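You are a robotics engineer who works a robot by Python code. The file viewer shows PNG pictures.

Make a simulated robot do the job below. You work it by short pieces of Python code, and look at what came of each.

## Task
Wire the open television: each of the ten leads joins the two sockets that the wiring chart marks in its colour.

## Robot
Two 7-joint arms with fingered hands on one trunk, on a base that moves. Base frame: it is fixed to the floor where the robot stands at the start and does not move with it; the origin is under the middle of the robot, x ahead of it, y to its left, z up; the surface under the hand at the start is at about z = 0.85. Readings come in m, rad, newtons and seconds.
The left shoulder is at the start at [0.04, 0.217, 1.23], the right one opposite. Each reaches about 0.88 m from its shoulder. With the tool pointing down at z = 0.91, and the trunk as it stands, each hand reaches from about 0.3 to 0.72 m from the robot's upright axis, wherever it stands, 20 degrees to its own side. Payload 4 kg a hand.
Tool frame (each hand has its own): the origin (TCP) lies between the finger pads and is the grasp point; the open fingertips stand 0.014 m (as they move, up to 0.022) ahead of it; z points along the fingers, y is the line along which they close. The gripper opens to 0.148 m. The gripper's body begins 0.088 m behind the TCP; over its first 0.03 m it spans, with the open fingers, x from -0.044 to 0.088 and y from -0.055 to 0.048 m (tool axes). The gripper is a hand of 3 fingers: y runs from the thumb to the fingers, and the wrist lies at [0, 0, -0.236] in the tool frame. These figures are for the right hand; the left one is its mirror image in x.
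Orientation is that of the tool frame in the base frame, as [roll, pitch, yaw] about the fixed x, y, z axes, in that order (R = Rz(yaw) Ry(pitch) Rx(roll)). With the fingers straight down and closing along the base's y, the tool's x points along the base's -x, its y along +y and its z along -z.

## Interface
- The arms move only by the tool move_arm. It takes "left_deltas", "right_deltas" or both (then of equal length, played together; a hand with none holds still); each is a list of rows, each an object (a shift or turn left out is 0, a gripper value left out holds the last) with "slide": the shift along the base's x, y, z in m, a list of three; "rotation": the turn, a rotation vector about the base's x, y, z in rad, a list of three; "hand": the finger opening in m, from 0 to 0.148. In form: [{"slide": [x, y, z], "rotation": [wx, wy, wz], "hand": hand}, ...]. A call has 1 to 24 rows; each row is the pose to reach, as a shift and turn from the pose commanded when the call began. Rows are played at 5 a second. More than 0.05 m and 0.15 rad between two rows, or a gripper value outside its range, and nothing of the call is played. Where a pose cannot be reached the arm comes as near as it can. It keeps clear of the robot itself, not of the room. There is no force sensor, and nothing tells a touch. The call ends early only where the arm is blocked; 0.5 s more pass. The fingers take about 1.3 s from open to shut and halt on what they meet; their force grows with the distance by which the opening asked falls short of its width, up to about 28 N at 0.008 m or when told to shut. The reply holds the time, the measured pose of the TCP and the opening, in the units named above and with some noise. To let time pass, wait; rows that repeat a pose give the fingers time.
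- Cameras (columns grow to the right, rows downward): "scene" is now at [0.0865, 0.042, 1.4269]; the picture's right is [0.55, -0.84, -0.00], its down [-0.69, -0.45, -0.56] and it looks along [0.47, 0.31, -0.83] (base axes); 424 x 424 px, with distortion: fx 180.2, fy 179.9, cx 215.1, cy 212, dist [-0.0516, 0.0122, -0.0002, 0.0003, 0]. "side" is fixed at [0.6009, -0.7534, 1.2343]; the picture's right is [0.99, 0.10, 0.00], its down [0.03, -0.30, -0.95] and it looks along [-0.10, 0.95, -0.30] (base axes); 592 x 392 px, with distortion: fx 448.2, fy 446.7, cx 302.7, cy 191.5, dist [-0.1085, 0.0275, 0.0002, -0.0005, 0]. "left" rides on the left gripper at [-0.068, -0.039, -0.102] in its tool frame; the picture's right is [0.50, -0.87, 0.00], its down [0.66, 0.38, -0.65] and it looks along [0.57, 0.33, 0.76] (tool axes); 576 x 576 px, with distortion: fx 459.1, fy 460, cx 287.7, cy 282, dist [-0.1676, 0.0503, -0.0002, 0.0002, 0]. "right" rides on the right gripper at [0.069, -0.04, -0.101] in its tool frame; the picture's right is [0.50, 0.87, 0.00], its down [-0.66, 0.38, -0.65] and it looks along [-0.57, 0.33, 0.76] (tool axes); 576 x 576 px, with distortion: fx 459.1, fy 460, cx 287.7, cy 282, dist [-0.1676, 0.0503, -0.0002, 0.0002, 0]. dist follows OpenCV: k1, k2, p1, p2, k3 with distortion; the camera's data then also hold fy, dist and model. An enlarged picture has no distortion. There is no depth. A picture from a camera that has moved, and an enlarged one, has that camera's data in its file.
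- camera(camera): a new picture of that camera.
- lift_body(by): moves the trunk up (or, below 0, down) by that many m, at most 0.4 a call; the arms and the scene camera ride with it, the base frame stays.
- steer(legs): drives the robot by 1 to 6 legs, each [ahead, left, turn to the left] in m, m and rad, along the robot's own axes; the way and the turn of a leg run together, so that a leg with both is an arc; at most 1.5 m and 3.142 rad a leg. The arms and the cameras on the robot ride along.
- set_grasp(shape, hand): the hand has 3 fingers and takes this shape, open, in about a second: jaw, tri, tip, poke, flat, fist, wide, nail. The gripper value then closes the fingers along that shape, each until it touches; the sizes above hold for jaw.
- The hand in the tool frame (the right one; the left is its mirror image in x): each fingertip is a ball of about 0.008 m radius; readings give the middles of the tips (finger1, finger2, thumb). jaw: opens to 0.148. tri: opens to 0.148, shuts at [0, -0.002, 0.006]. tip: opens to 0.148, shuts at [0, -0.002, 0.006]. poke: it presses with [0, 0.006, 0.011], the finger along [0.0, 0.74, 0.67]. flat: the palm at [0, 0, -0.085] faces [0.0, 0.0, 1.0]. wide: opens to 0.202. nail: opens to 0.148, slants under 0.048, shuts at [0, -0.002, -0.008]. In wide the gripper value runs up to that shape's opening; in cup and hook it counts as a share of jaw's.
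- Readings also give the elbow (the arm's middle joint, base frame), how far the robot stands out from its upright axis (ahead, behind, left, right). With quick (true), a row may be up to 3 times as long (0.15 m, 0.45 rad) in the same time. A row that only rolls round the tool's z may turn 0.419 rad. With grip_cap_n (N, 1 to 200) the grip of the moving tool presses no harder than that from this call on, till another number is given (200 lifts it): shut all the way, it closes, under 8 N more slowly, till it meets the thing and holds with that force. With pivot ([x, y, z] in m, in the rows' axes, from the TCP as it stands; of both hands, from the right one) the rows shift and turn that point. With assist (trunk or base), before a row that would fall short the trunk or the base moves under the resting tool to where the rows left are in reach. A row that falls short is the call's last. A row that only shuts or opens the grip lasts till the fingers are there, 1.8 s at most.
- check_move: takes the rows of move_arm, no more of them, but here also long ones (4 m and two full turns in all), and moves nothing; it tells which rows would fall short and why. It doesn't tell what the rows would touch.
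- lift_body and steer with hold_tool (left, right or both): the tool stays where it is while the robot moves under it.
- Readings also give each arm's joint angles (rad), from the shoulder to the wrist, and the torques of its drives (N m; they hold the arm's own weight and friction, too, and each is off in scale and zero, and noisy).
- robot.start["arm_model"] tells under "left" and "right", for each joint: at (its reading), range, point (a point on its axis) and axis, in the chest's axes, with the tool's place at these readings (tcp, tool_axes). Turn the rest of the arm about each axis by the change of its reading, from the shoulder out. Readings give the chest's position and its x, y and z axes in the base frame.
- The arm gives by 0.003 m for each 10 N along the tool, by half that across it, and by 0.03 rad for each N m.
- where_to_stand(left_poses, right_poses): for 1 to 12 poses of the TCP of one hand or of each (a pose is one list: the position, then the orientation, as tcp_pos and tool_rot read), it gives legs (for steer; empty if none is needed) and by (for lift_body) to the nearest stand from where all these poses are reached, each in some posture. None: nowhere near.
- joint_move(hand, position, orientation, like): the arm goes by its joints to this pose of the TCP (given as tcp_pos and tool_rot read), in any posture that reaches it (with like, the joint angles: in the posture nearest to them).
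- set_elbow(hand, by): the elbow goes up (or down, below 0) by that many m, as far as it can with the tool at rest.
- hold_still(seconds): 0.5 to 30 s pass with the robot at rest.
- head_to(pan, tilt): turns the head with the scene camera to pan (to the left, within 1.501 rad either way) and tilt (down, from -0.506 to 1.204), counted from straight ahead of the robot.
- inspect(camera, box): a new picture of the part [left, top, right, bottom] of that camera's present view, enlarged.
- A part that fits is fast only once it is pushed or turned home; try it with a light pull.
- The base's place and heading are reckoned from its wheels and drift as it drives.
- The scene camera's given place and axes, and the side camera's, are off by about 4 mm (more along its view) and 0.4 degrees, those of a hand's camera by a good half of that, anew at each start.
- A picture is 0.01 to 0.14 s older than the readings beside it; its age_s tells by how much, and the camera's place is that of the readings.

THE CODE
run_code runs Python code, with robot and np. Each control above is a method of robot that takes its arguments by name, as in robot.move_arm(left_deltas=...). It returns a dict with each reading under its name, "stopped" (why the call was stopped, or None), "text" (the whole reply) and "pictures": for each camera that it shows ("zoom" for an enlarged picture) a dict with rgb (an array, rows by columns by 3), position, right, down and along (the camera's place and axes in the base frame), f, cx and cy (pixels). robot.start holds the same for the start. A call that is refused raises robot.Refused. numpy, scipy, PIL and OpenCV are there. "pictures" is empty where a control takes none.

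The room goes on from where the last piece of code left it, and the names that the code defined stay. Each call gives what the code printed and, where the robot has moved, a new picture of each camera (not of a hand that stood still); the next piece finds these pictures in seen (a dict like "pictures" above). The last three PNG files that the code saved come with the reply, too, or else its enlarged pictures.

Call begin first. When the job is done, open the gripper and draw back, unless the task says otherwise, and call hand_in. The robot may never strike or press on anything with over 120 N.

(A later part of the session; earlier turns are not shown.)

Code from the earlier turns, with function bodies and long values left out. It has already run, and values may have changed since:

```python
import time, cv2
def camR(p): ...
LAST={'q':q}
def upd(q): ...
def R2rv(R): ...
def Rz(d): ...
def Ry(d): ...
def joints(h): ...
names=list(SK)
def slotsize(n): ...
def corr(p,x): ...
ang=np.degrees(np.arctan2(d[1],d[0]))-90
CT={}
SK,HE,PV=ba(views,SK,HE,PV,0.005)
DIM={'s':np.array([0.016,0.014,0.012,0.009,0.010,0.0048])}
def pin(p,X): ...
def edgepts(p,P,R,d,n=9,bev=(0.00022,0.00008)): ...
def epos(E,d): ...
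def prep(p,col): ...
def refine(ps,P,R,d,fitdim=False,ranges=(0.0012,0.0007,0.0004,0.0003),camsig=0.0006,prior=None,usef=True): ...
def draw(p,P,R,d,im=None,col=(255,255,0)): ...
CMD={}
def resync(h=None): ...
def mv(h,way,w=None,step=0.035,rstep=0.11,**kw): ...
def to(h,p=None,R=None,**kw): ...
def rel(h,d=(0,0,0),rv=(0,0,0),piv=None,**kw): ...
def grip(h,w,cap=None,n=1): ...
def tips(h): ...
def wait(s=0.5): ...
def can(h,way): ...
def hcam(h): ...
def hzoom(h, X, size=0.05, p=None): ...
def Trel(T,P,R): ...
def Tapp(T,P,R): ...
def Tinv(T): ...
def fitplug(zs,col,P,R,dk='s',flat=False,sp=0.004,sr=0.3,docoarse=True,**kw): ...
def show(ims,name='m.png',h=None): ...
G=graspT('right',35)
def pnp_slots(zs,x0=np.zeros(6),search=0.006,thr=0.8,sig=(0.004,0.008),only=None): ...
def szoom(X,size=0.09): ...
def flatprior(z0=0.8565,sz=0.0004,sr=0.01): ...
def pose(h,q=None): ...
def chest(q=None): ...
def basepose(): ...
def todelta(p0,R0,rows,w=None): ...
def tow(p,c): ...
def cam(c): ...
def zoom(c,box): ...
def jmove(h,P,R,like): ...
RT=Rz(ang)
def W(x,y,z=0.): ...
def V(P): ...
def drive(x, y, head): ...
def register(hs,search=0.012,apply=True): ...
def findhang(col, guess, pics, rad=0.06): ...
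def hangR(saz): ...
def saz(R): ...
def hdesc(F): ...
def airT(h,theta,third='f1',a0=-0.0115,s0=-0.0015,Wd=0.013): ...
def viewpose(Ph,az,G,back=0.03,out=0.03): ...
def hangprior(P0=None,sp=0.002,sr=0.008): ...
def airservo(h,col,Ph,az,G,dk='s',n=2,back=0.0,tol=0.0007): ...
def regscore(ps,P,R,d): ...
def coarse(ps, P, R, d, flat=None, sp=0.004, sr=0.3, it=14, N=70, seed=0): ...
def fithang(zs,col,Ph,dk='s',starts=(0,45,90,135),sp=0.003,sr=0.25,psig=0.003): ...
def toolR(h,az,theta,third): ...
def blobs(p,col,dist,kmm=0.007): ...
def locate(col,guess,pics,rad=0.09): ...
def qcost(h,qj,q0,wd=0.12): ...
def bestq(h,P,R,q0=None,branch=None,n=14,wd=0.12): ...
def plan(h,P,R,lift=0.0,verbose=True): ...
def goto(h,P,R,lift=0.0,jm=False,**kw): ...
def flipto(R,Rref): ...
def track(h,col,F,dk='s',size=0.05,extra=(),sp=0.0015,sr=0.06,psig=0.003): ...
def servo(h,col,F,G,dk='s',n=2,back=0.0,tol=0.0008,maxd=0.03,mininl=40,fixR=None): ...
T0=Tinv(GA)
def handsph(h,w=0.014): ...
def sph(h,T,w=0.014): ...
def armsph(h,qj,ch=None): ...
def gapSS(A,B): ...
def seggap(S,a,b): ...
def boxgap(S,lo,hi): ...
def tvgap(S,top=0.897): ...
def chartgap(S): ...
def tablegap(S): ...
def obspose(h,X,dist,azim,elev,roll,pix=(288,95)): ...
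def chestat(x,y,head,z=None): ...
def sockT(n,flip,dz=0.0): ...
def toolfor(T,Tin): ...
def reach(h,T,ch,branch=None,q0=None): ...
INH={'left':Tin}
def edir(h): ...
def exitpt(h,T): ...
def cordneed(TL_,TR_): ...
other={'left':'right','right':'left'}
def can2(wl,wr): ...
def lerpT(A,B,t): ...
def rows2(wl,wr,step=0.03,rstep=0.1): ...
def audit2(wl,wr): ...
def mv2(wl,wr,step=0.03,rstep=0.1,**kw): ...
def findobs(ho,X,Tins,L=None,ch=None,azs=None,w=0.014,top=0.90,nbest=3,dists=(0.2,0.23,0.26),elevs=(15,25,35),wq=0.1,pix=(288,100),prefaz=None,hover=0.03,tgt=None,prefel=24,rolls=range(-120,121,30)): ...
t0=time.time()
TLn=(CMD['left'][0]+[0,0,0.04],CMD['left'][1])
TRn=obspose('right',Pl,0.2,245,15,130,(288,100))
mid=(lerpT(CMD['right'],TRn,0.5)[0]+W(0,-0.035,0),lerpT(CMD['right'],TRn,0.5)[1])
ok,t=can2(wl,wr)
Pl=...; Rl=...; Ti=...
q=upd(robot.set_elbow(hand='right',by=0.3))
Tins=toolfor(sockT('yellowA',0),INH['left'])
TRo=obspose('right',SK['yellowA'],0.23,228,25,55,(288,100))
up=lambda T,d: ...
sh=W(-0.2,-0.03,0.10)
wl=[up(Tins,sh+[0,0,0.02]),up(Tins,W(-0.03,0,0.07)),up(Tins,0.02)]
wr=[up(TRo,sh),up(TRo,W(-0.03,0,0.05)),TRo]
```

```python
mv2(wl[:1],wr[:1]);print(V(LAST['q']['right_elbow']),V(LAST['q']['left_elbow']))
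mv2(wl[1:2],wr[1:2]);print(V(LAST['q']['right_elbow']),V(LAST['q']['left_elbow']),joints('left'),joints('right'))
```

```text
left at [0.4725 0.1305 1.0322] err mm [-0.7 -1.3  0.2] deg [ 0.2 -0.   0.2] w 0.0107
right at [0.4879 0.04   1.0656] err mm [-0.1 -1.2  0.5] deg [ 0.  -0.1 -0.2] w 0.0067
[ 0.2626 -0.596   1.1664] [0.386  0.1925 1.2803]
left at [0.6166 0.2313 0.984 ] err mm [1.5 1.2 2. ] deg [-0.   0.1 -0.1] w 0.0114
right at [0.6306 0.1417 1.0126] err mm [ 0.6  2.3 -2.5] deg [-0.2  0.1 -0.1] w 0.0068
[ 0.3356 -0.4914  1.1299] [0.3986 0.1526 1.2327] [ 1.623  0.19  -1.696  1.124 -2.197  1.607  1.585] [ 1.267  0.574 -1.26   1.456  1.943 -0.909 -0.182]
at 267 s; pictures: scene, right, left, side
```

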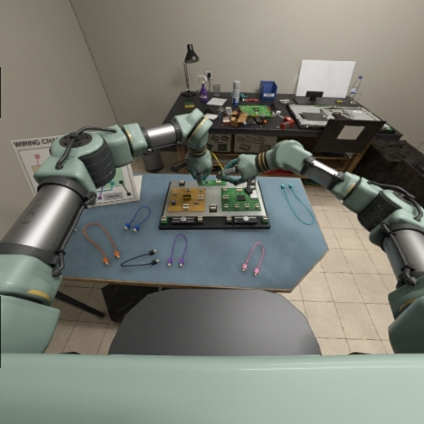

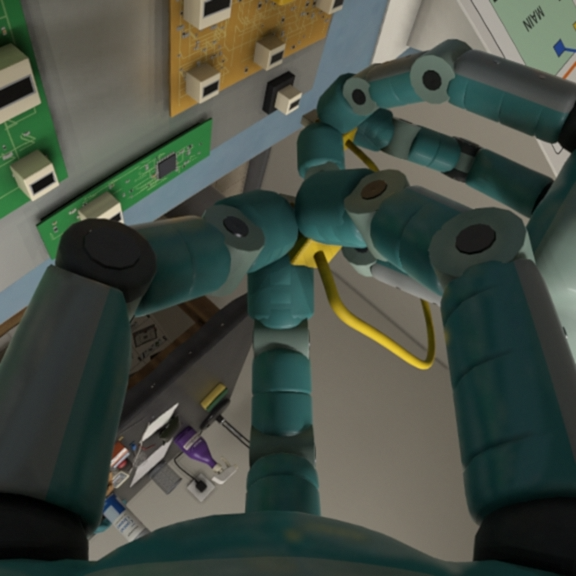

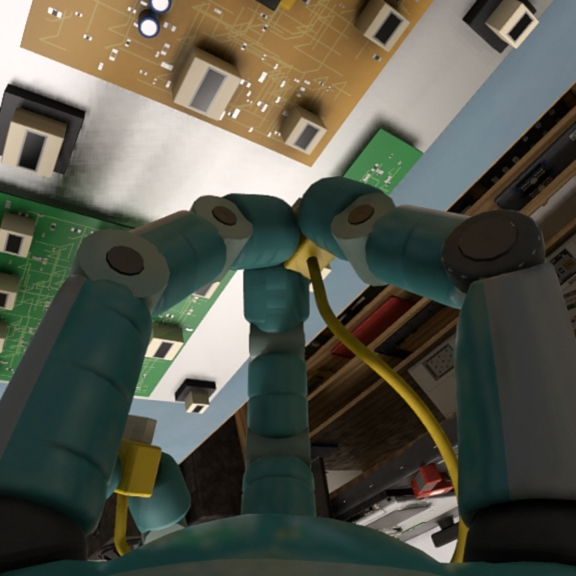

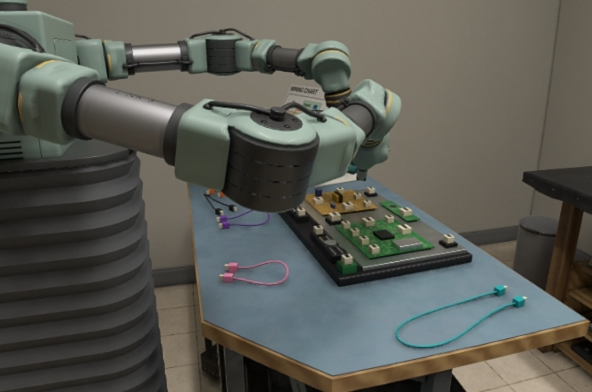

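```python
def hfix(h,verbose=False):
    # full picture, camera corrected on the sockets
    p=hcam(h);x,n,e=pnp_slots([p],search=0.004,sig=(0.001,0.002),only=[k for k in names if k not in DONE])
    if verbose:print(h,'pnp',n and len(n),'e %.3f'%e,(x*1000).round(1))
    p2=corr(p,x);dR=camR(p2)@camR(p).T;p2['tool']=(p2['position']+dR@(p['tool'][0]-p['position']),dR@p['tool'][1]);p2['x']=x;p2['n']=len(n) if n else 0;p2['raw']=p
    return p2
def zfix(p2,X,size):
    h=p2['h'];z=hzoom(h,X,size,p2);z2=corr(z,p2['x']);z2['tool']=p2['tool'];return z2
DONE=set()
pl=hfix('left',1);pr=hfix('right',1)
Pl,Rl=Tapp(pl['tool'],*INH['left'])
zi=zfix(pl,Pl-Rl[:,0]*0.005,0.035);zo=zfix(pr,Pl,0.04);zs=szoom(Pl,0.05)
Pr_,Rr_=Tapp(pr['tool'],*INH['right']);zr=zfix(pl,Pr_-Rr_[:,0]*0.005,0.04)
show([draw(z,Pl,Rl,DIM['s']) for z in(zi,zo,zs)]+[draw(zr,Pr_,Rr_,DIM['s'])],h=420);print(tips('left'),tips('right'))
```

```text
left pnp 8 e 0.035 [ 0.6 -0.2 -0.2  0.9 -3.3  0.7]
right pnp 4 e 0.014 [-0.1 -0.1  1.3 -1.6 -1.7  0.2]
[[-0.0035  0.0023  0.0039]
 [ 0.0098  0.0082  0.004 ]
 [-0.0005 -0.015   0.0051]] [[ 0.0123  0.0051  0.0043]
 [-0.0108  0.0059  0.0056]
 [ 0.0006 -0.0055  0.0044]]
at 267 s; pictures: m.png
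```

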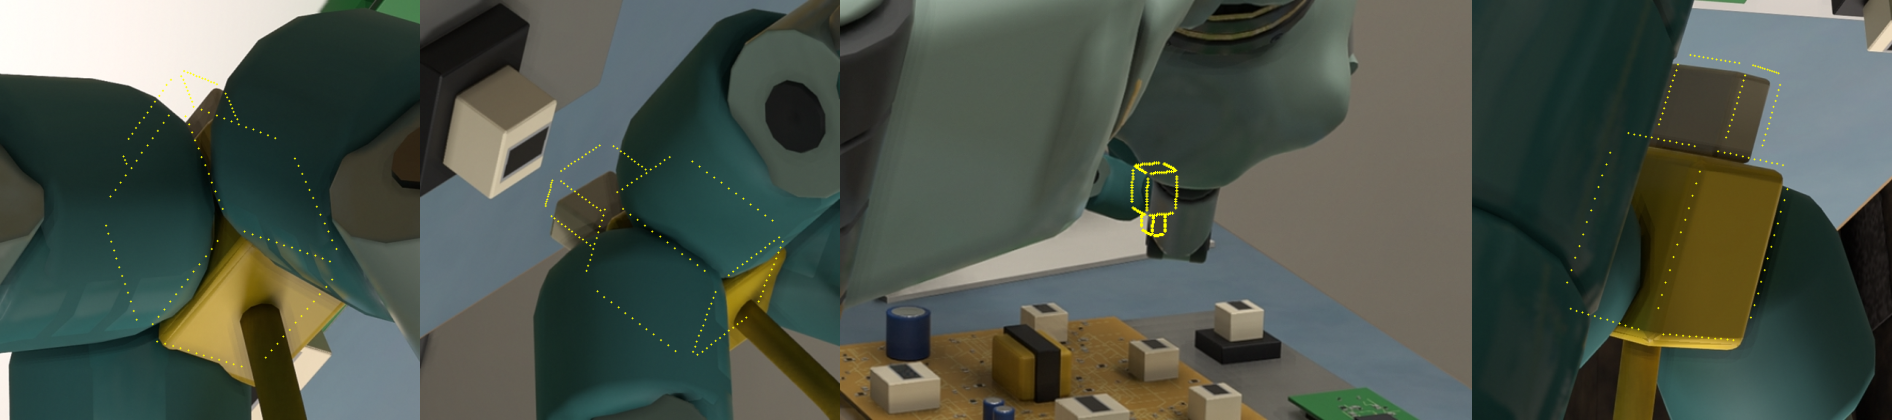

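```python
def multifit(zs,col,P,R,dk='s',camsig=0.0005,n=6,sp=0.0012,sr=0.08,psig=0.002,rsig=0.15):
    pr=lambda P_,R_:np.r_[(P_-R_[:,0]*0.01-P+R[:,0]*0.01)/psig*2,R2rv(R_@R.T)/rsig]
    ps=[prep(z,col) for z in zs];c=[]
    for s in range(n):
        P1,R1=(P,R) if s==0 else coarse(ps,P,R,DIM[dk],None,sp,sr,it=10,N=50,seed=s)[:2]
        c.append(refine(ps,P1,R1,DIM[dk],camsig=camsig,prior=pr))
    F=max(c,key=lambda f:f['inl']);F['alts']=[(f['inl'],(V(f['P']+f['R'][:,0]*0.008)*1000).round(1),np.degrees(R2rv(F['R'].T@f['R'])).round(1)) for f in c]
    F['ims']=[draw(p,F['P']+F['off'][k],F['R'],F['d']) for k,p in enumerate(ps)];return F
Rg_=Rl@Ry(10);Pg_=Pl-Rl[:,0]*0.0115+Rg_[:,0]*0.0115
F=multifit([zi,zo],'yellow',Pg_,Rg_);print(hdesc(F),F['off'])
for a in F['alts']:print(a)
Ti=Trel(pl['tool'],F['P'],F['R']);print(Ti[0],'dev',T0[1].T@(Ti[0]-T0[0])*1000,np.degrees(R2rv(T0[1].T@Ti[1])))
Fr=multifit([zr],'yellow',Pr_,Rr_,camsig=1e-5);print(hdesc(Fr))
show(F['ims']+Fr['ims'],h=500)
```

```text
P(tv) [ 0.6673 -0.048   0.9689] saz 176.4 a [ 0.096  0.003 -0.995] inl 51/69 med 0.087 [[-0.     -0.0003  0.0001]
 [ 0.      0.0005 -0.0001]]
(44, array([667.9, -48.1, 961.2]), array([-1.2,  4.1, -0.4]))
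(51, array([668.1, -48. , 960.9]), array([0., 0., 0.]))
(19, array([668.3, -52. , 962.2]), array([-18.1,  13.2,  19.8]))
(23, array([669.3, -51.4, 962.4]), array([-22.7,  15.9,  18.2]))
(24, array([669.6, -50.2, 961.9]), array([-29.8,  15.1,  10.7]))
(26, array([669.4, -51.2, 962.2]), array([-27.3,  14.3,  12.9]))
[ 0.0056 -0.0035  0.0169] dev [-1.5569 -0.2131 -5.9169] [ 5.9941 17.7749 -0.1778]
P(tv) [ 0.6388 -0.1199  1.008 ] saz 177.4 a [ 0.142  0.497 -0.856] inl 75/85 med 0.047
at 267 s; pictures: m.png
```

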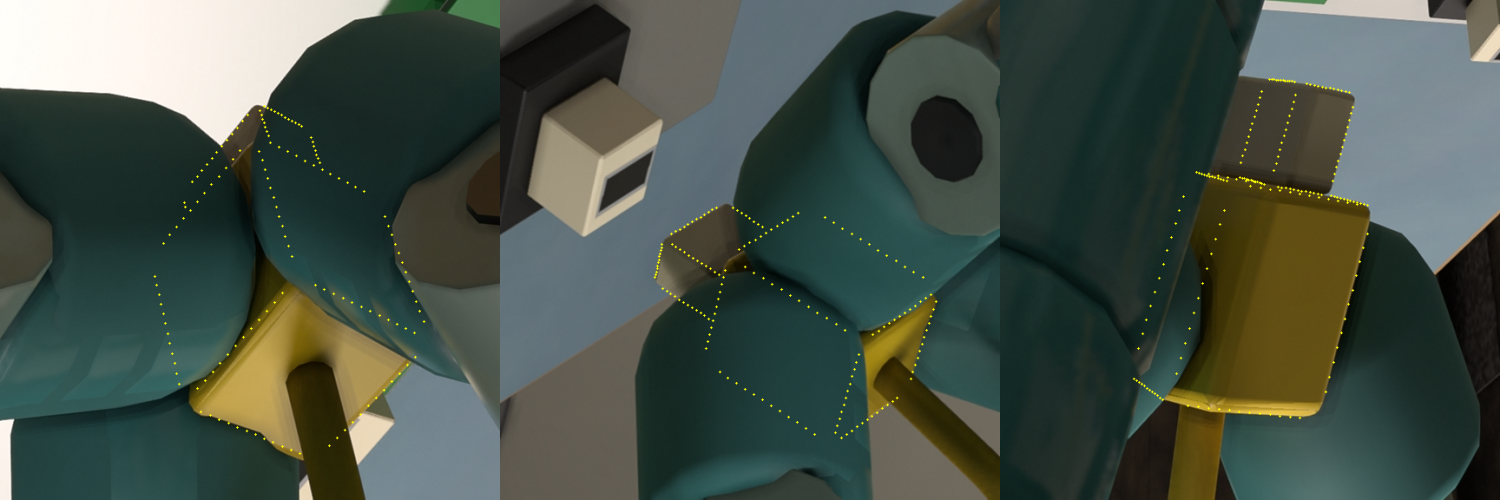

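```python
INH['left']=Ti
def measure(h,col,dk,sock,flip,obs=None,side=False,n=3,size=0.04,psig=0.0015,rsig=0.08,verbose=True):
    pi=hfix(h);P,R=Tapp(pi['tool'],*INH[h]);zs=[zfix(pi,P-R[:,0]*0.004,0.036)];nn=[pi['n']]
    if obs:
        po=hfix(other[h]);zs.append(zfix(po,P+R[:,0]*0.002,size));nn.append(po['n'])
    if side:zs.append(szoom(P,0.05))
    F=multifit(zs,col,P,R,dk,camsig=0.0005,n=n,sp=0.0008,sr=0.04,psig=psig,rsig=rsig)
    F['tool']=pi['tool'];F['zs']=zs;F['Ti']=Trel(pi['tool'],F['P']+F['off'][0],F['R'])
    Ps,Rs=sockT(sock,flip) if np.isscalar(flip) else (SK[sock],flip);tip=F['P']+F['R'][:,0]*DIM[dk][3]
    F['tip']=tip;F['e']=tip-Ps;F['rv']=R2rv(Rs@F['R'].T)
    ch=np.degrees(R2rv(INH[h][1].T@F['Ti'][1]));dp=INH[h][1].T@(F['Ti'][0]-INH[h][0])*1000
    if verbose:print('tip-slot',(RT.T@F['e']*1000).round(1),'rot',np.degrees(RT.T@F['rv']).round(1),'inl %d/%d'%(F['inl'],F['n']),'pnp',nn,'slip',dp.round(1),ch.round(1))
    for z,im in zip(zs,F['ims']):
        sw,sh_=slotsize(sock)
        q4=pin(z,np.array([Ps+W(a*sh_/2,b*sw/2) for a,b in((-1,-1),(-1,1),(1,1),(1,-1))]))
        for u in q4:cv2.drawMarker(im,(int(u[0]),int(u[1])),(255,0,0),cv2.MARKER_CROSS,7,1)
    return F
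Tins=toolfor(sockT('yellowA',0),INH['left'])
wl=[up(Tins,0.035),up(Tins,0.014)];wr=[up(TRo,0.018),TRo]
print(audit2(wl,wr),can2(wl,wr)[0])
mv2(wl,wr,step=0.015)
F=measure('left','yellow','s','yellowA',0,obs=True);show(F['ims'],h=576)
```

```text
{'hh': np.float64(0.03400270455168102), 'cord': np.float64(0.21083703959927164), 'tv': np.float64(0.012627489771110287), 'chart': np.float64(0.23773708049560258)} True
left at [0.6419 0.2408 0.9266] err mm [ 0.2 -0.5  0.7] deg [ 0.2 -0.3 -0.1] w 0.0109
right at [0.656  0.1511 0.9668] err mm [-1.3 -0.8  1.7] deg [-0.1 -0.1 -0.2] w 0.0051
tip-slot [ 0.5 -0.6  6.5] rot [-1.3  0.2  0.1] inl 59/77 pnp [3, 3] slip [ 0.3  0.2 -0.2] [-0.1 -0.1 -1.1]
at 269 s; pictures: scene, right, left, side, m.png
```

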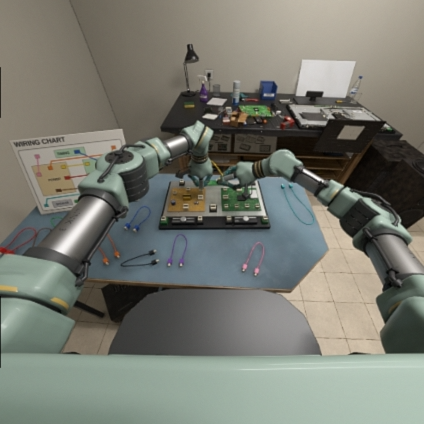

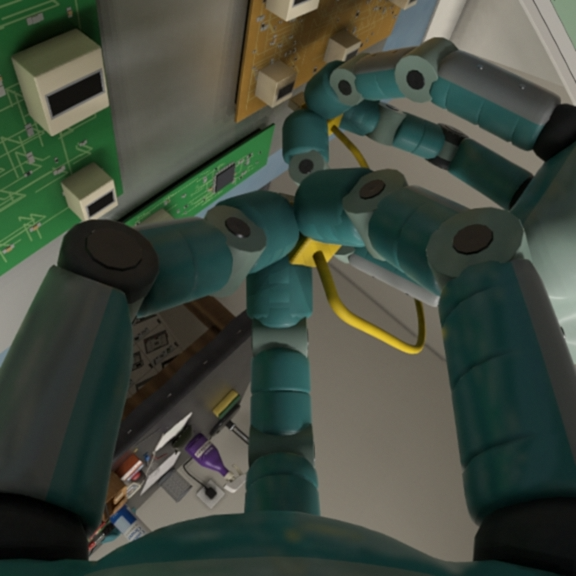

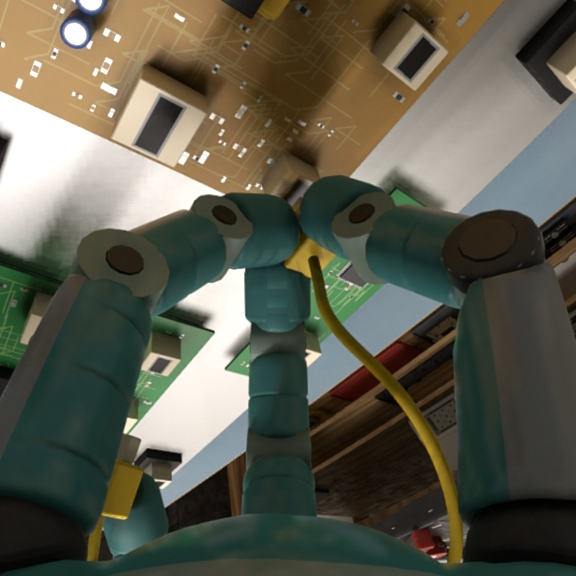

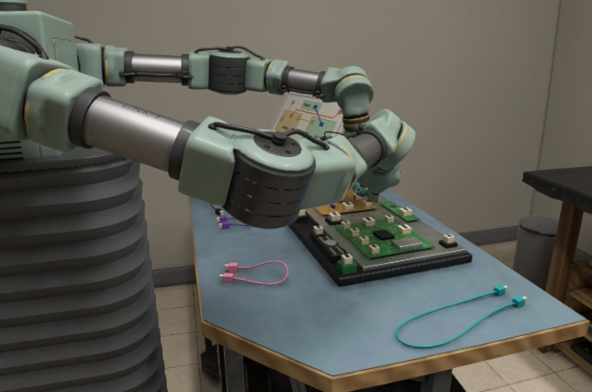

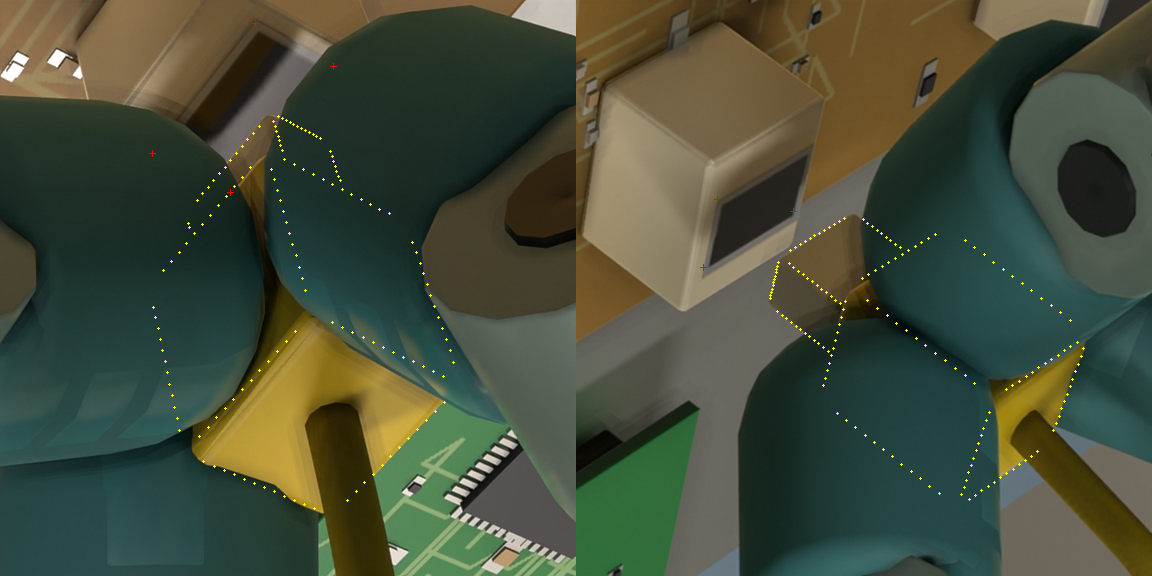

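```python
def align(h,F,z,rot=True,**kw):
    d=np.array([0,0,z])-F['e'];rv=F['rv'] if rot else np.zeros(3)
    return rel(h,d,rv,piv=F['tip']+(CMD[h][0]-F['tool'][0]),step=kw.pop('step',0.002),verbose=False,**kw)
INH['left']=F['Ti']
align('left',F,0.0015)
F=measure('left','yellow','s','yellowA',0,obs=True,n=1);ims=[F['ims'][1]]
if np.linalg.norm(F['e'][:2])>0.0004:
    align('left',F,0.0012,rot=False)
    F=measure('left','yellow','s','yellowA',0,obs=True,n=1)
align('left',F,-0.003,rot=False,step=0.001)
F=measure('left','yellow','s','yellowA',0,obs=True,n=1);show(ims+F['ims'],h=500);print(tips('left'))
```

```text
tip-slot [-0.4 -0.4  1. ] rot [ 0.7 -0.6 -0.1] inl 58/78 pnp [4, 2] slip [-0.1 -0.1  0. ] [-0.3 -0.6  0.7]
tip-slot [-0.4 -0.3  1.2] rot [ 0.9 -0.5  0.4] inl 56/76 pnp [4, 2] slip [-0.3 -0.2  0.2] [ 0.2 -0.5  0.8]
tip-slot [ 1.5 -0.4 -2.2] rot [ 2.1 -1.5 -0.9] inl 43/70 pnp [4, 2] slip [-0.   0.6  0.1] [-1.1 -1.4  1.9]
[[-0.0016  0.0001  0.0037]
 [ 0.0102  0.007   0.0055]
 [-0.0005 -0.015   0.0051]]
at 273 s; pictures: scene, left, side, m.png
```

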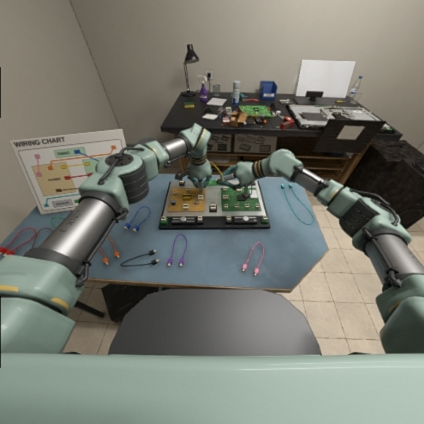

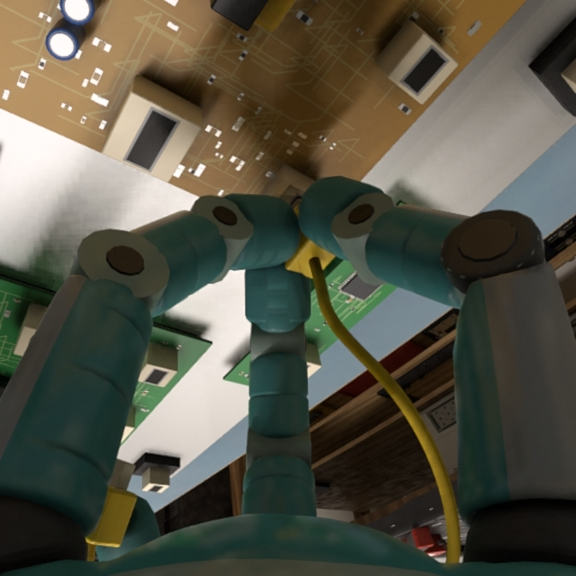

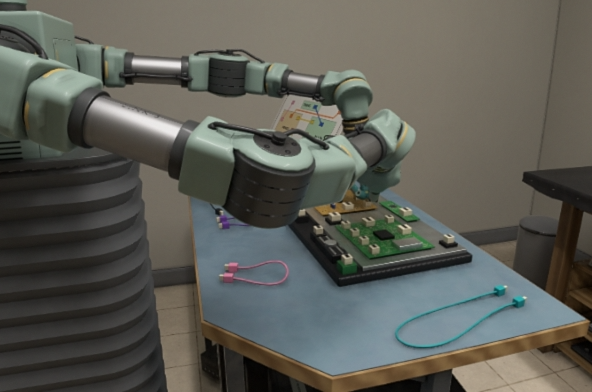

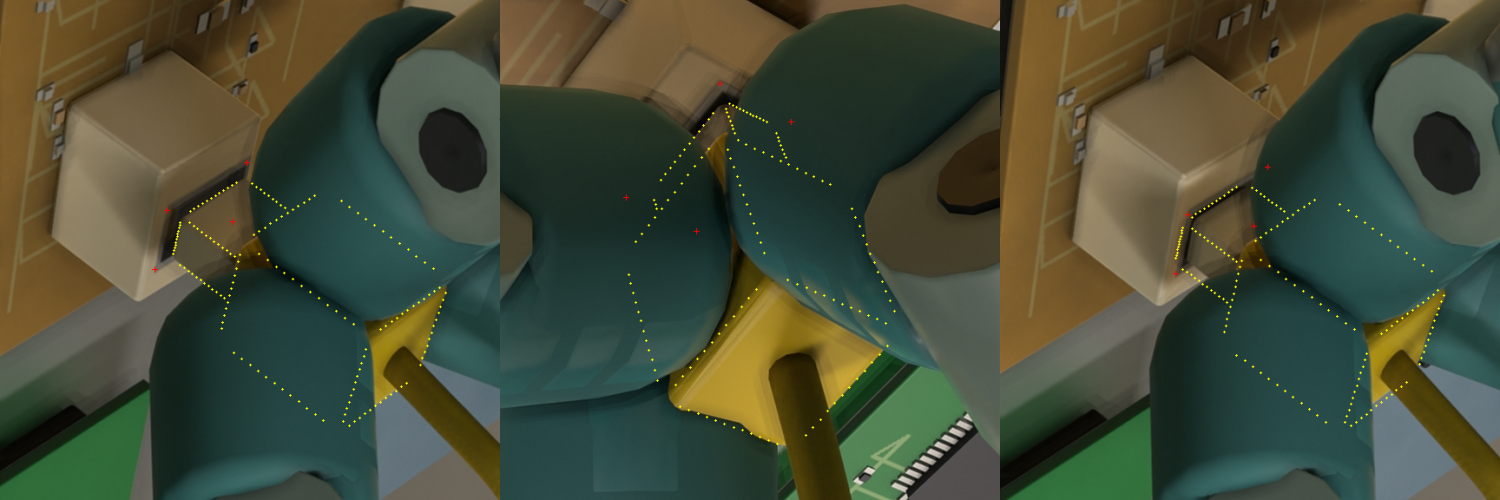

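```python
CLIP=[None]
_edgepts0=edgepts
def edgepts(p,P,R,d,n=9,**kw):
    E=_edgepts0(p,P,R,d,n,**kw)
    if CLIP[0] is None:return E
    m=(P+epos(E,d)@R.T)[:,2]>CLIP[0]+0.0007
    return [e[m] for e in E]
CLIP[0]=SK['yellowA'][2]
F=measure('left','yellow','s','yellowA',0,obs=True,n=1);im0=F['zs'][1]['rgb']
rel('left',[0,0,-0.003],step=0.001,verbose=False)
F=measure('left','yellow','s','yellowA',0,obs=True,n=1);show([im0,F['zs'][1]['rgb'],F['ims'][0]],h=500);print(tips('left'),LAST['q']['left_joint torques'])
```

```text
tip-slot [ 0.9 -0.6 -1.6] rot [ 3.2 -1.2 -1. ] inl 31/44 pnp [4, 2] slip [-0.7  0.4  0.5] [-1.2 -1.2  3. ]
tip-slot [ 0.4  0.2 -2.1] rot [ 0.7 -0.8  0.2] inl 35/43 pnp [4, 2] slip [-0.8 -0.1  0.3] [-0.  -0.9  0.6]
[[-0.0016  0.0001  0.0037]
 [ 0.0102  0.007   0.0055]
 [-0.0005 -0.015   0.0051]] [19.27, 1.09, 3.6, -0.84, -0.31, -0.12, 0.04]
at 274 s; pictures: scene, side, m.png
```

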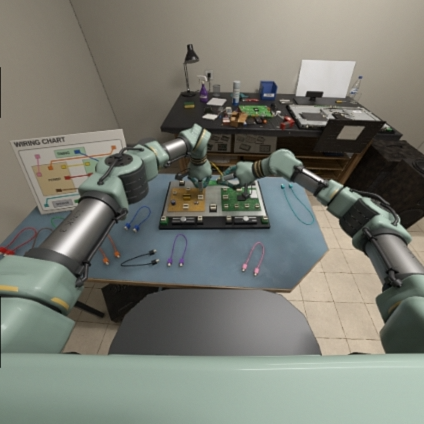

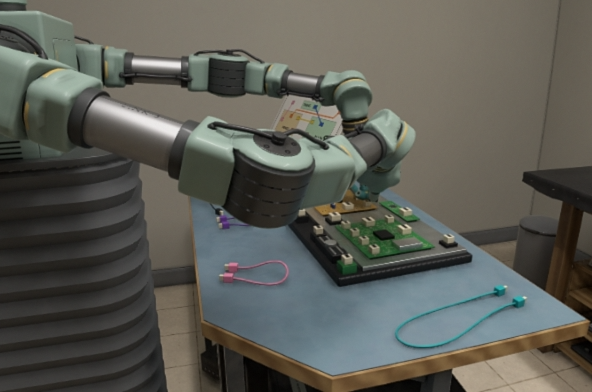

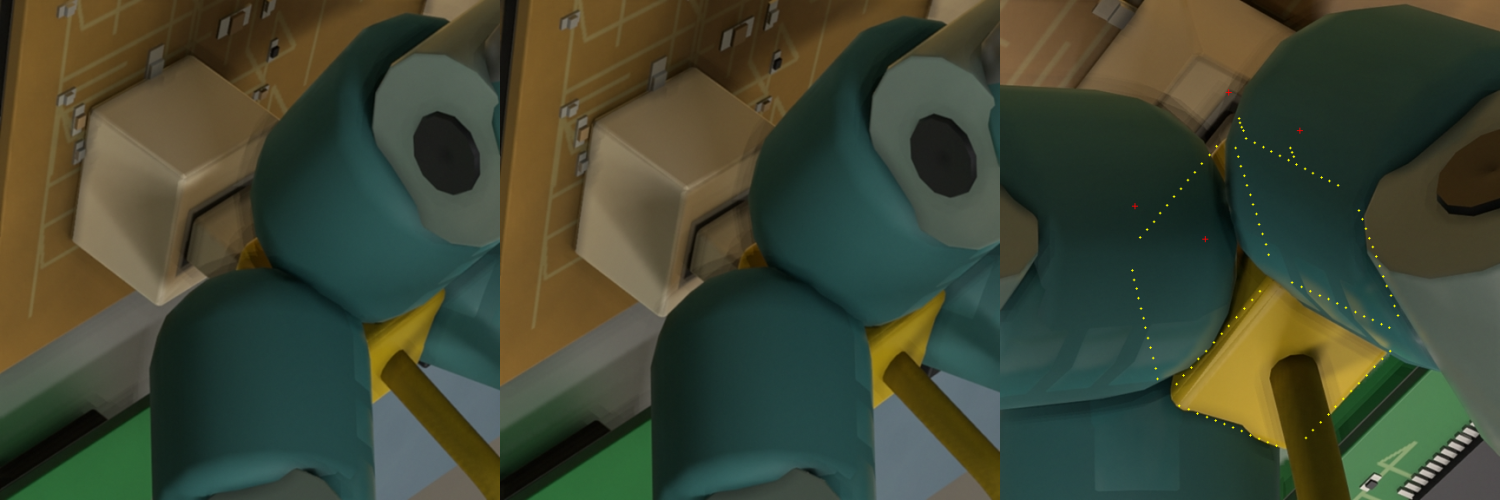

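```python
ims=[]
for i in range(3):
    rel('left',[0,0,-0.0015],step=0.001,verbose=False)
    F=measure('left','yellow','s','yellowA',0,obs=True,n=1,psig=0.003);ims.append(F['ims'][1])
    print('  cmd-tool',(RT.T@(CMD['left'][0]-F['tool'][0])*1000).round(1),tips('left').ravel(),LAST['q']['left_joint torques'])
    if F['e'][2]<-0.0075 or np.linalg.norm(F['Ti'][0]-INH['left'][0])>0.003:break
show(ims,h=500)
```

```text
tip-slot [ 0.4  0.9 -3. ] rot [-0.9  1.9 -1.4] inl 32/45 pnp [4, 2] slip [-1.2 -0.4 -0.2] [-1.5  1.8 -1. ]
  cmd-tool [ 0.6  0.9 -3.3] [-0.0016  0.0001  0.0037  0.0102  0.007   0.0055 -0.0005 -0.015   0.0051] [18.47, 1.3, 3.39, -0.82, -0.36, 0.06, 0.07]
tip-slot [ 1.   0.4 -3.9] rot [-2.   0.1 -0.7] inl 31/40 pnp [4, 2] slip [-0.3 -0.  -0.3] [-0.8 -0.1 -2.1]
  cmd-tool [ 0.   1.  -4.6] [-0.0016  0.0001  0.0037  0.0102  0.007   0.0055 -0.0005 -0.015   0.0051] [18.37, 1.1, 3.1, -0.86, -0.32, -0.06, 0.05]
tip-slot [ 0.8  1.6 -4.7] rot [-4.   2.4 -2.8] inl 30/38 pnp [4, 2] slip [-0.8 -0.5 -0.6] [-3.   2.  -4.2]
  cmd-tool [ 0.4  0.7 -5.3] [-0.0016  0.0001  0.0037  0.0099  0.0076  0.004  -0.0005 -0.015   0.0051] [16.91, 0.47, 2.91, -1.28, -0.28, 0.02, -0.03]
at 276 s; pictures: scene, side, m.png
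```

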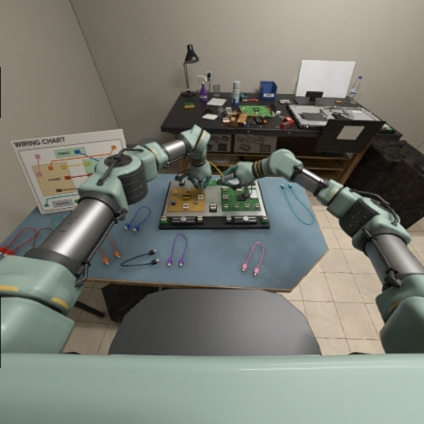

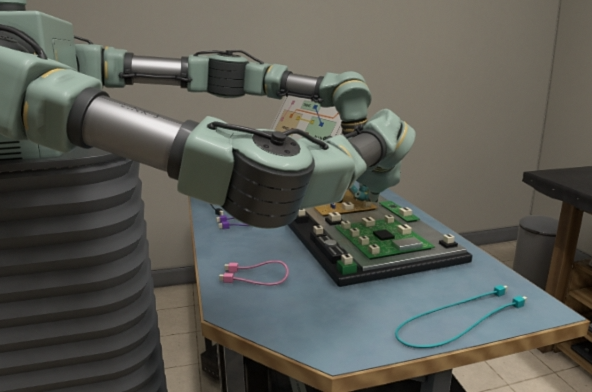

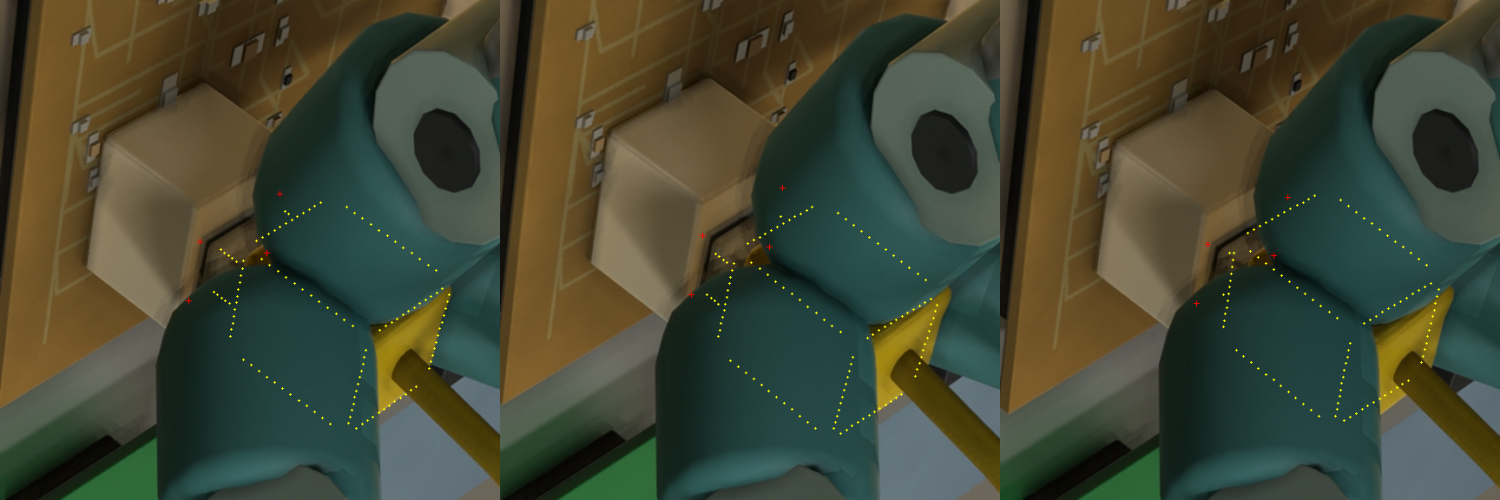

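```python
ims=[]
for i in range(4):
    rel('left',[0,0,-0.0017],step=0.001,verbose=False)
    F=measure('left','yellow','s','yellowA',0,obs=True,n=1,psig=0.003);ims.append(F['zs'][1]['rgb'][100:500,100:500])
    print('  cmd-tool',(RT.T@(CMD['left'][0]-F['tool'][0])*1000).round(1),'tool z %.4f'%F['tool'][0][2],tips('left').ravel(),LAST['q']['left_joint torques'])
    if F['e'][2]<-0.0079 or np.linalg.norm(F['Ti'][0]-INH['left'][0])>0.004:break
show(ims,h=400)
```

```text
tip-slot [ 1.5 -0.7 -7.8] rot [ 1.7  1.2 -0.4] inl 28/37 pnp [4, 2] slip [-0.5  0.7 -0.6] [-0.6  1.   1.5]
  cmd-tool [-0.1  0.9 -3.7] tool z 0.9117 [-0.0016  0.0001  0.0037  0.0099  0.0076  0.004  -0.0005 -0.015   0.0051] [17.94, 1.35, 3.12, -1.04, -0.45, -0.22, 0.07]
tip-slot [ 1.7 -0.4 -8.8] rot [ 0.4  3.  -1.2] inl 29/37 pnp [4, 2] slip [-0.6  0.5 -1. ] [-1.4  2.7  0.3]
  cmd-tool [ 0.4  1.  -4.3] tool z 0.9106 [-0.0016  0.0001  0.0037  0.0099  0.0076  0.004  -0.0005 -0.015   0.0051] [17.21, 0.99, 2.79, -1.46, -0.37, -0.13, 0.01]
at 278 s; pictures: scene, left, side, m.png
```

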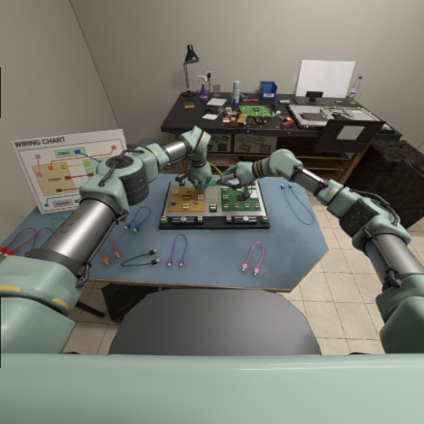

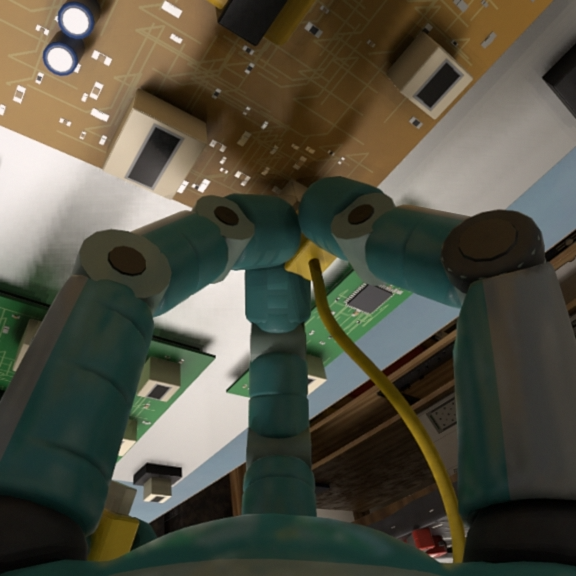

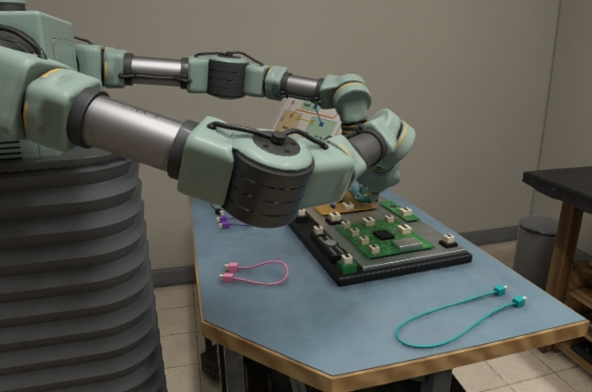

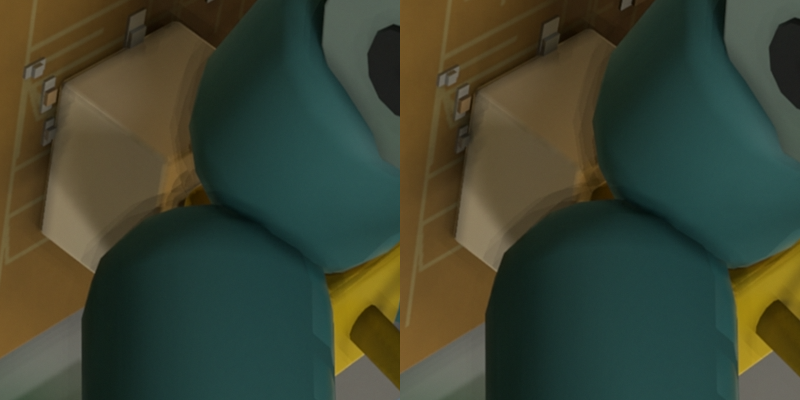

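```python
rel('left',[0,0,-0.001],step=0.001,verbose=False)
F=measure('left','yellow','s','yellowA',0,obs=True,n=1,psig=0.003);print('tool z %.4f'%F['tool'][0][2])
rel('left',[0,0,0.004],step=0.002,verbose=False)
grip('left',0.028);wait(0.5);print(tips('left'))
P,R=CMD['left']
mv('left',[(P+W(-0.002,0,0.018),R),(P+W(-0.03,0.0,0.035),R),(P+W(-0.06,0.02,0.05),R)],step=0.012)
CLIP[0]=SK['yellowA'][2]
pl=hfix('left');pr=hfix('right')
zs=[zfix(pl,SK['yellowA']+[0,0,0.005],0.045),zfix(pr,SK['yellowA']+[0,0,0.005],0.045)]
F=multifit(zs,'yellow',*sockT('yellowA',0),n=2);print(hdesc(F),(F['P']-SK['yellowA'])*1000)
show([z['rgb'] for z in zs],h=500)
```

```text
tip-slot [ 2.5  0.2 -9.2] rot [-2.6  4.8 -2.7] inl 28/36 pnp [4, 2] slip [-0.4  0.2 -1.7] [-2.8  4.4 -2.7]
tool z 0.9104
[[-0.0198  0.011   0.0058]
 [ 0.0182  0.0105  0.0057]
 [-0.0006 -0.0214  0.0061]]
left at [0.5763 0.2358 0.9602] err mm [-2.1 -0.3  0.9] deg [ 0.2 -0.2 -0.2] w 0.0275
P(tv) [ 0.6932 -0.0469  0.8962] saz -177.4 a [-0.001  0.018 -1.   ] inl 67/88 med 0.093 [-0.1224  0.3076 -0.2613]
at 283 s; pictures: scene, left, side, m.png
```

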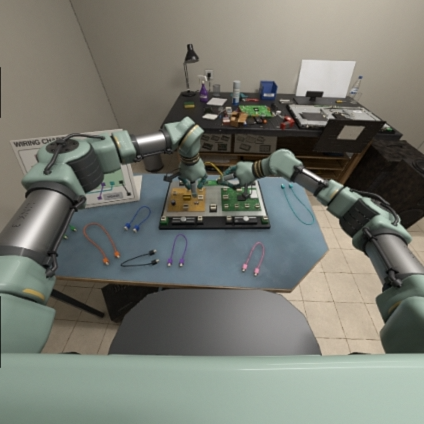

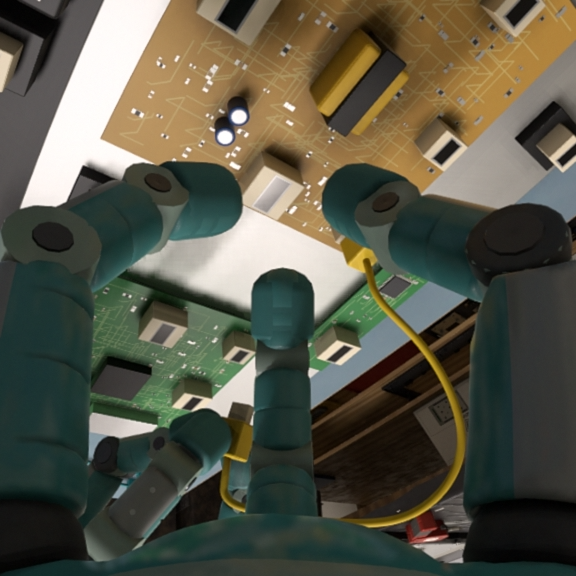

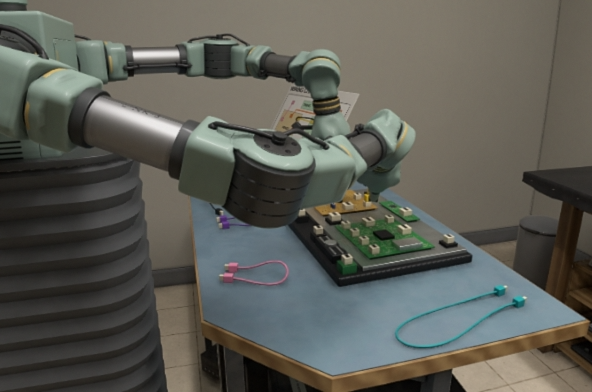

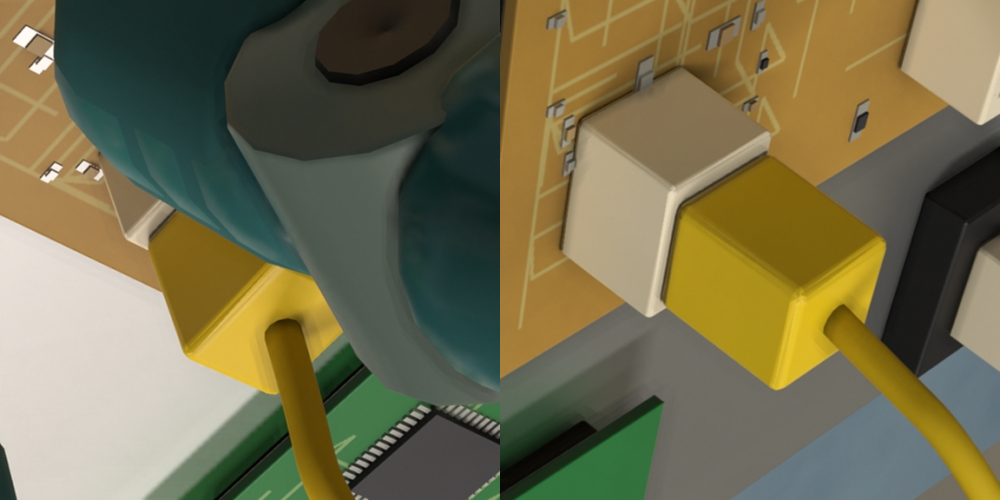

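```python
DONE.add('yellowA');CLIP[0]=None
grip('right',0.0,cap=13);wait(0.5);print(tips('right'))
P,R=CMD['left'];to('left',P+W(-0.06,0.0,0.03),None)
def turn(head,hold='both'):
    P,a=basepose();da=np.radians(head+ang-a);b4={h:pose(h)[0] for h in CMD}
    kw={'hold_tool':hold} if hold else {}
    q=upd(robot.steer(legs=[[0,0,float(da)]],**kw));resync();P,a=basepose()
    print('base',V(np.r_[P,0]),round(a-ang,1),q['stopped'],{h:((pose(h)[0]-b4[h])*1000).round(1) for h in CMD})
turn(18)
print(joints('left'),joints('right'))
register(['left','right'],search=0.008)
Tins=toolfor(sockT('yellowB',0),INH['right'])
ob=findobs('left',SK['yellowB'],Tins,tgt=SK['yellowB']-[0,0,0.004],w=0.028,top=0.93,dists=(0.22,0.26,0.3),nbest=4)
```

```text
[[ 0.0106  0.0051  0.0047]
 [-0.0109  0.0049  0.0041]
 [ 0.     -0.0013  0.0029]]
left at [0.5267 0.2105 0.9891] err mm [ 3.2 -0.5 -0.4] deg [-0.1  0.1 -0.2] w 0.0275
base [-0.0112 -0.1041  0.    ] 18.1 None {'left': array([-0.7,  2. , -0.8]), 'right': array([-1.4,  1.5, -0.3])}
[ 1.642 -0.089 -1.676  1.133 -2.112  1.676  1.564] [ 1.051  0.986 -1.152  1.599  1.892 -0.75  -0.234]
left 9 e 0.017 shift [0.7 1.6 0.3] rot [ 0.1  -0.   -0.14]
right few ['redB', 'yellowB', 'orangeA']
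obs az 135 el 25 D 0.22 roll 0 vis 7.6 need 0.000 [ 0.6431 -0.1027  0.9754] [ 1.4  0.  -1.5  1.2 -2.   0.8  2. ]
obs az 120 el 25 D 0.22 roll 0 vis 9.2 need 0.000 [ 0.6578 -0.0914  0.9754] [ 1.4 -0.1 -1.6  0.8 -1.5  0.9  1.1]
obs az 150 el 25 D 0.26 roll 30 vis 5.6 need 0.000 [ 0.5879 -0.1162  0.9873] [ 1.7 -0.1 -2.   1.6 -2.7  1.   2.8]
obs az 135 el 25 D 0.26 roll 0 vis 7.6 need 0.000 [ 0.6174 -0.077   0.9923] [ 1.4  0.1 -1.6  1.4 -2.1  0.9  2.1]
at 290 s; pictures: scene, left, side
```

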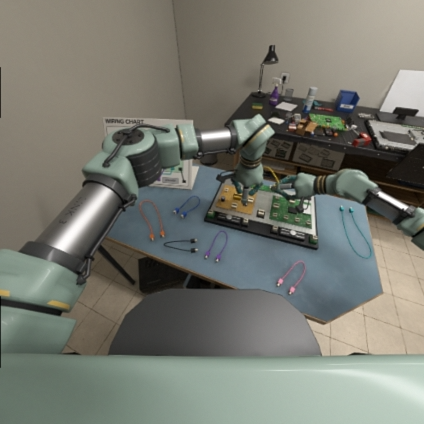

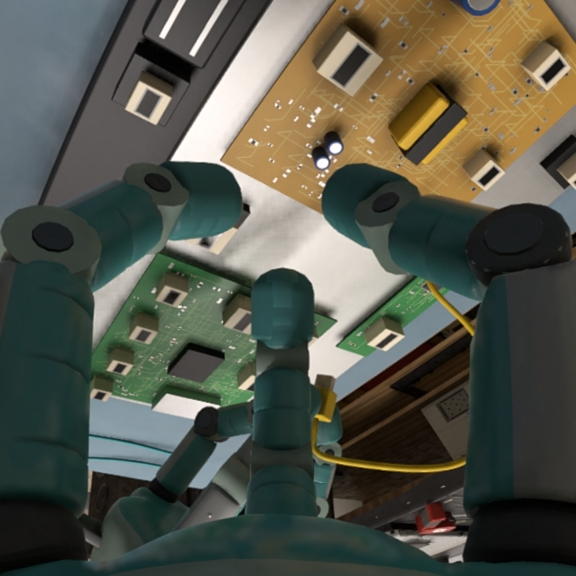

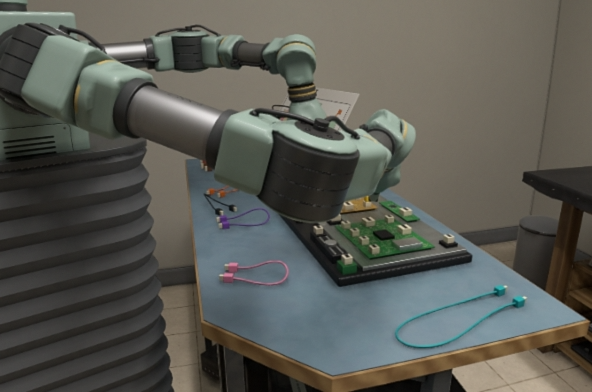

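```python
Tr0=Tinv(G)
Rg_=Tr0[1]@Rz(-24);INH['right']=(Tr0[0]-Tr0[1][:,0]*0.012+Rg_[:,0]*0.012,Rg_)
Tins=toolfor(sockT('yellowB',0),INH['right'])
TLo=obspose('left',SK['yellowB']+[0,0,0.006],0.25,135,24,0,(288,100))
wl=[CMD['left'],TLo];wr=[up(Tins,0.04),up(Tins,0.022)]
print(audit2(wl,wr),can2(wl,wr))
if can2(wl,wr)[0]:
    mv2(wl,wr,step=0.02)
    pl=hfix('left',1);pr=hfix('right',1)
    Pr_,Rr_=Tapp(pr['tool'],*INH['right'])
    zs=[zfix(pr,Pr_-Rr_[:,0]*0.004,0.036),zfix(pl,Pr_,0.045),szoom(Pr_,0.05)]
    F=multifit(zs[:2],'yellow',Pr_,Rr_,n=5,psig=0.003,rsig=0.25);print(hdesc(F),F['off'])
    for a in F['alts']:print(a)
    show(F['ims']+[draw(zs[2],F['P'],F['R'],F['d'])],h=500)
```

```text
{'hh': np.float64(0.04587118694014401), 'cord': np.float64(0.2315001954945497), 'tv': np.float64(0.022681746568138268), 'chart': np.float64(0.26689443405328783)} (True, ['every row is in reach', 'left fingertips at the last pose, as now bent (base frame): [[0.59, 0.168, 0.981], [0.617, 0.178, 1.006], [0.603, 0.203, 0.981]]'])
left at [0.6011 0.1859 0.9944] err mm [0.9 0.8 2. ] deg [ 0.1 -0.1  0.1] w 0.0275
right at [0.6998 0.1384 0.9371] err mm [ 0.5 -0.4  1. ] deg [ 0.1 -0.1  0.3] w 0.0052
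left pnp 7 e 0.019 [-0.3  0.1 -0.5 -0.4  0.8  0.5]
right pnp 1 e 0.009 [ 0.4 -2.6 -0.7  0.7  0.3 -0. ]
P(tv) [ 0.6923 -0.1596  0.9201] saz -176.9 a [-0.028 -0.234 -0.972] inl 73/91 med 0.068 [[-0.0001 -0.0004 -0.0002]
 [ 0.0001  0.0002  0.0003]]
(25, array([ 694.1, -155.8,  908.6]), array([  3.2,   4.1, -11.3]))
(69, array([ 692.9, -161.9,  912.3]), array([1.5, 0.2, 0.3]))
(70, array([ 692.9, -161.9,  912.3]), array([1.5, 0.2, 0.3]))
(73, array([ 692.1, -161.4,  912.3]), array([0., 0., 0.]))
(43, array([ 690.1, -158.4,  912.1]), array([-16.1,  -8.9, -12.2]))
at 295 s; pictures: scene, right, left, side, m.png
```

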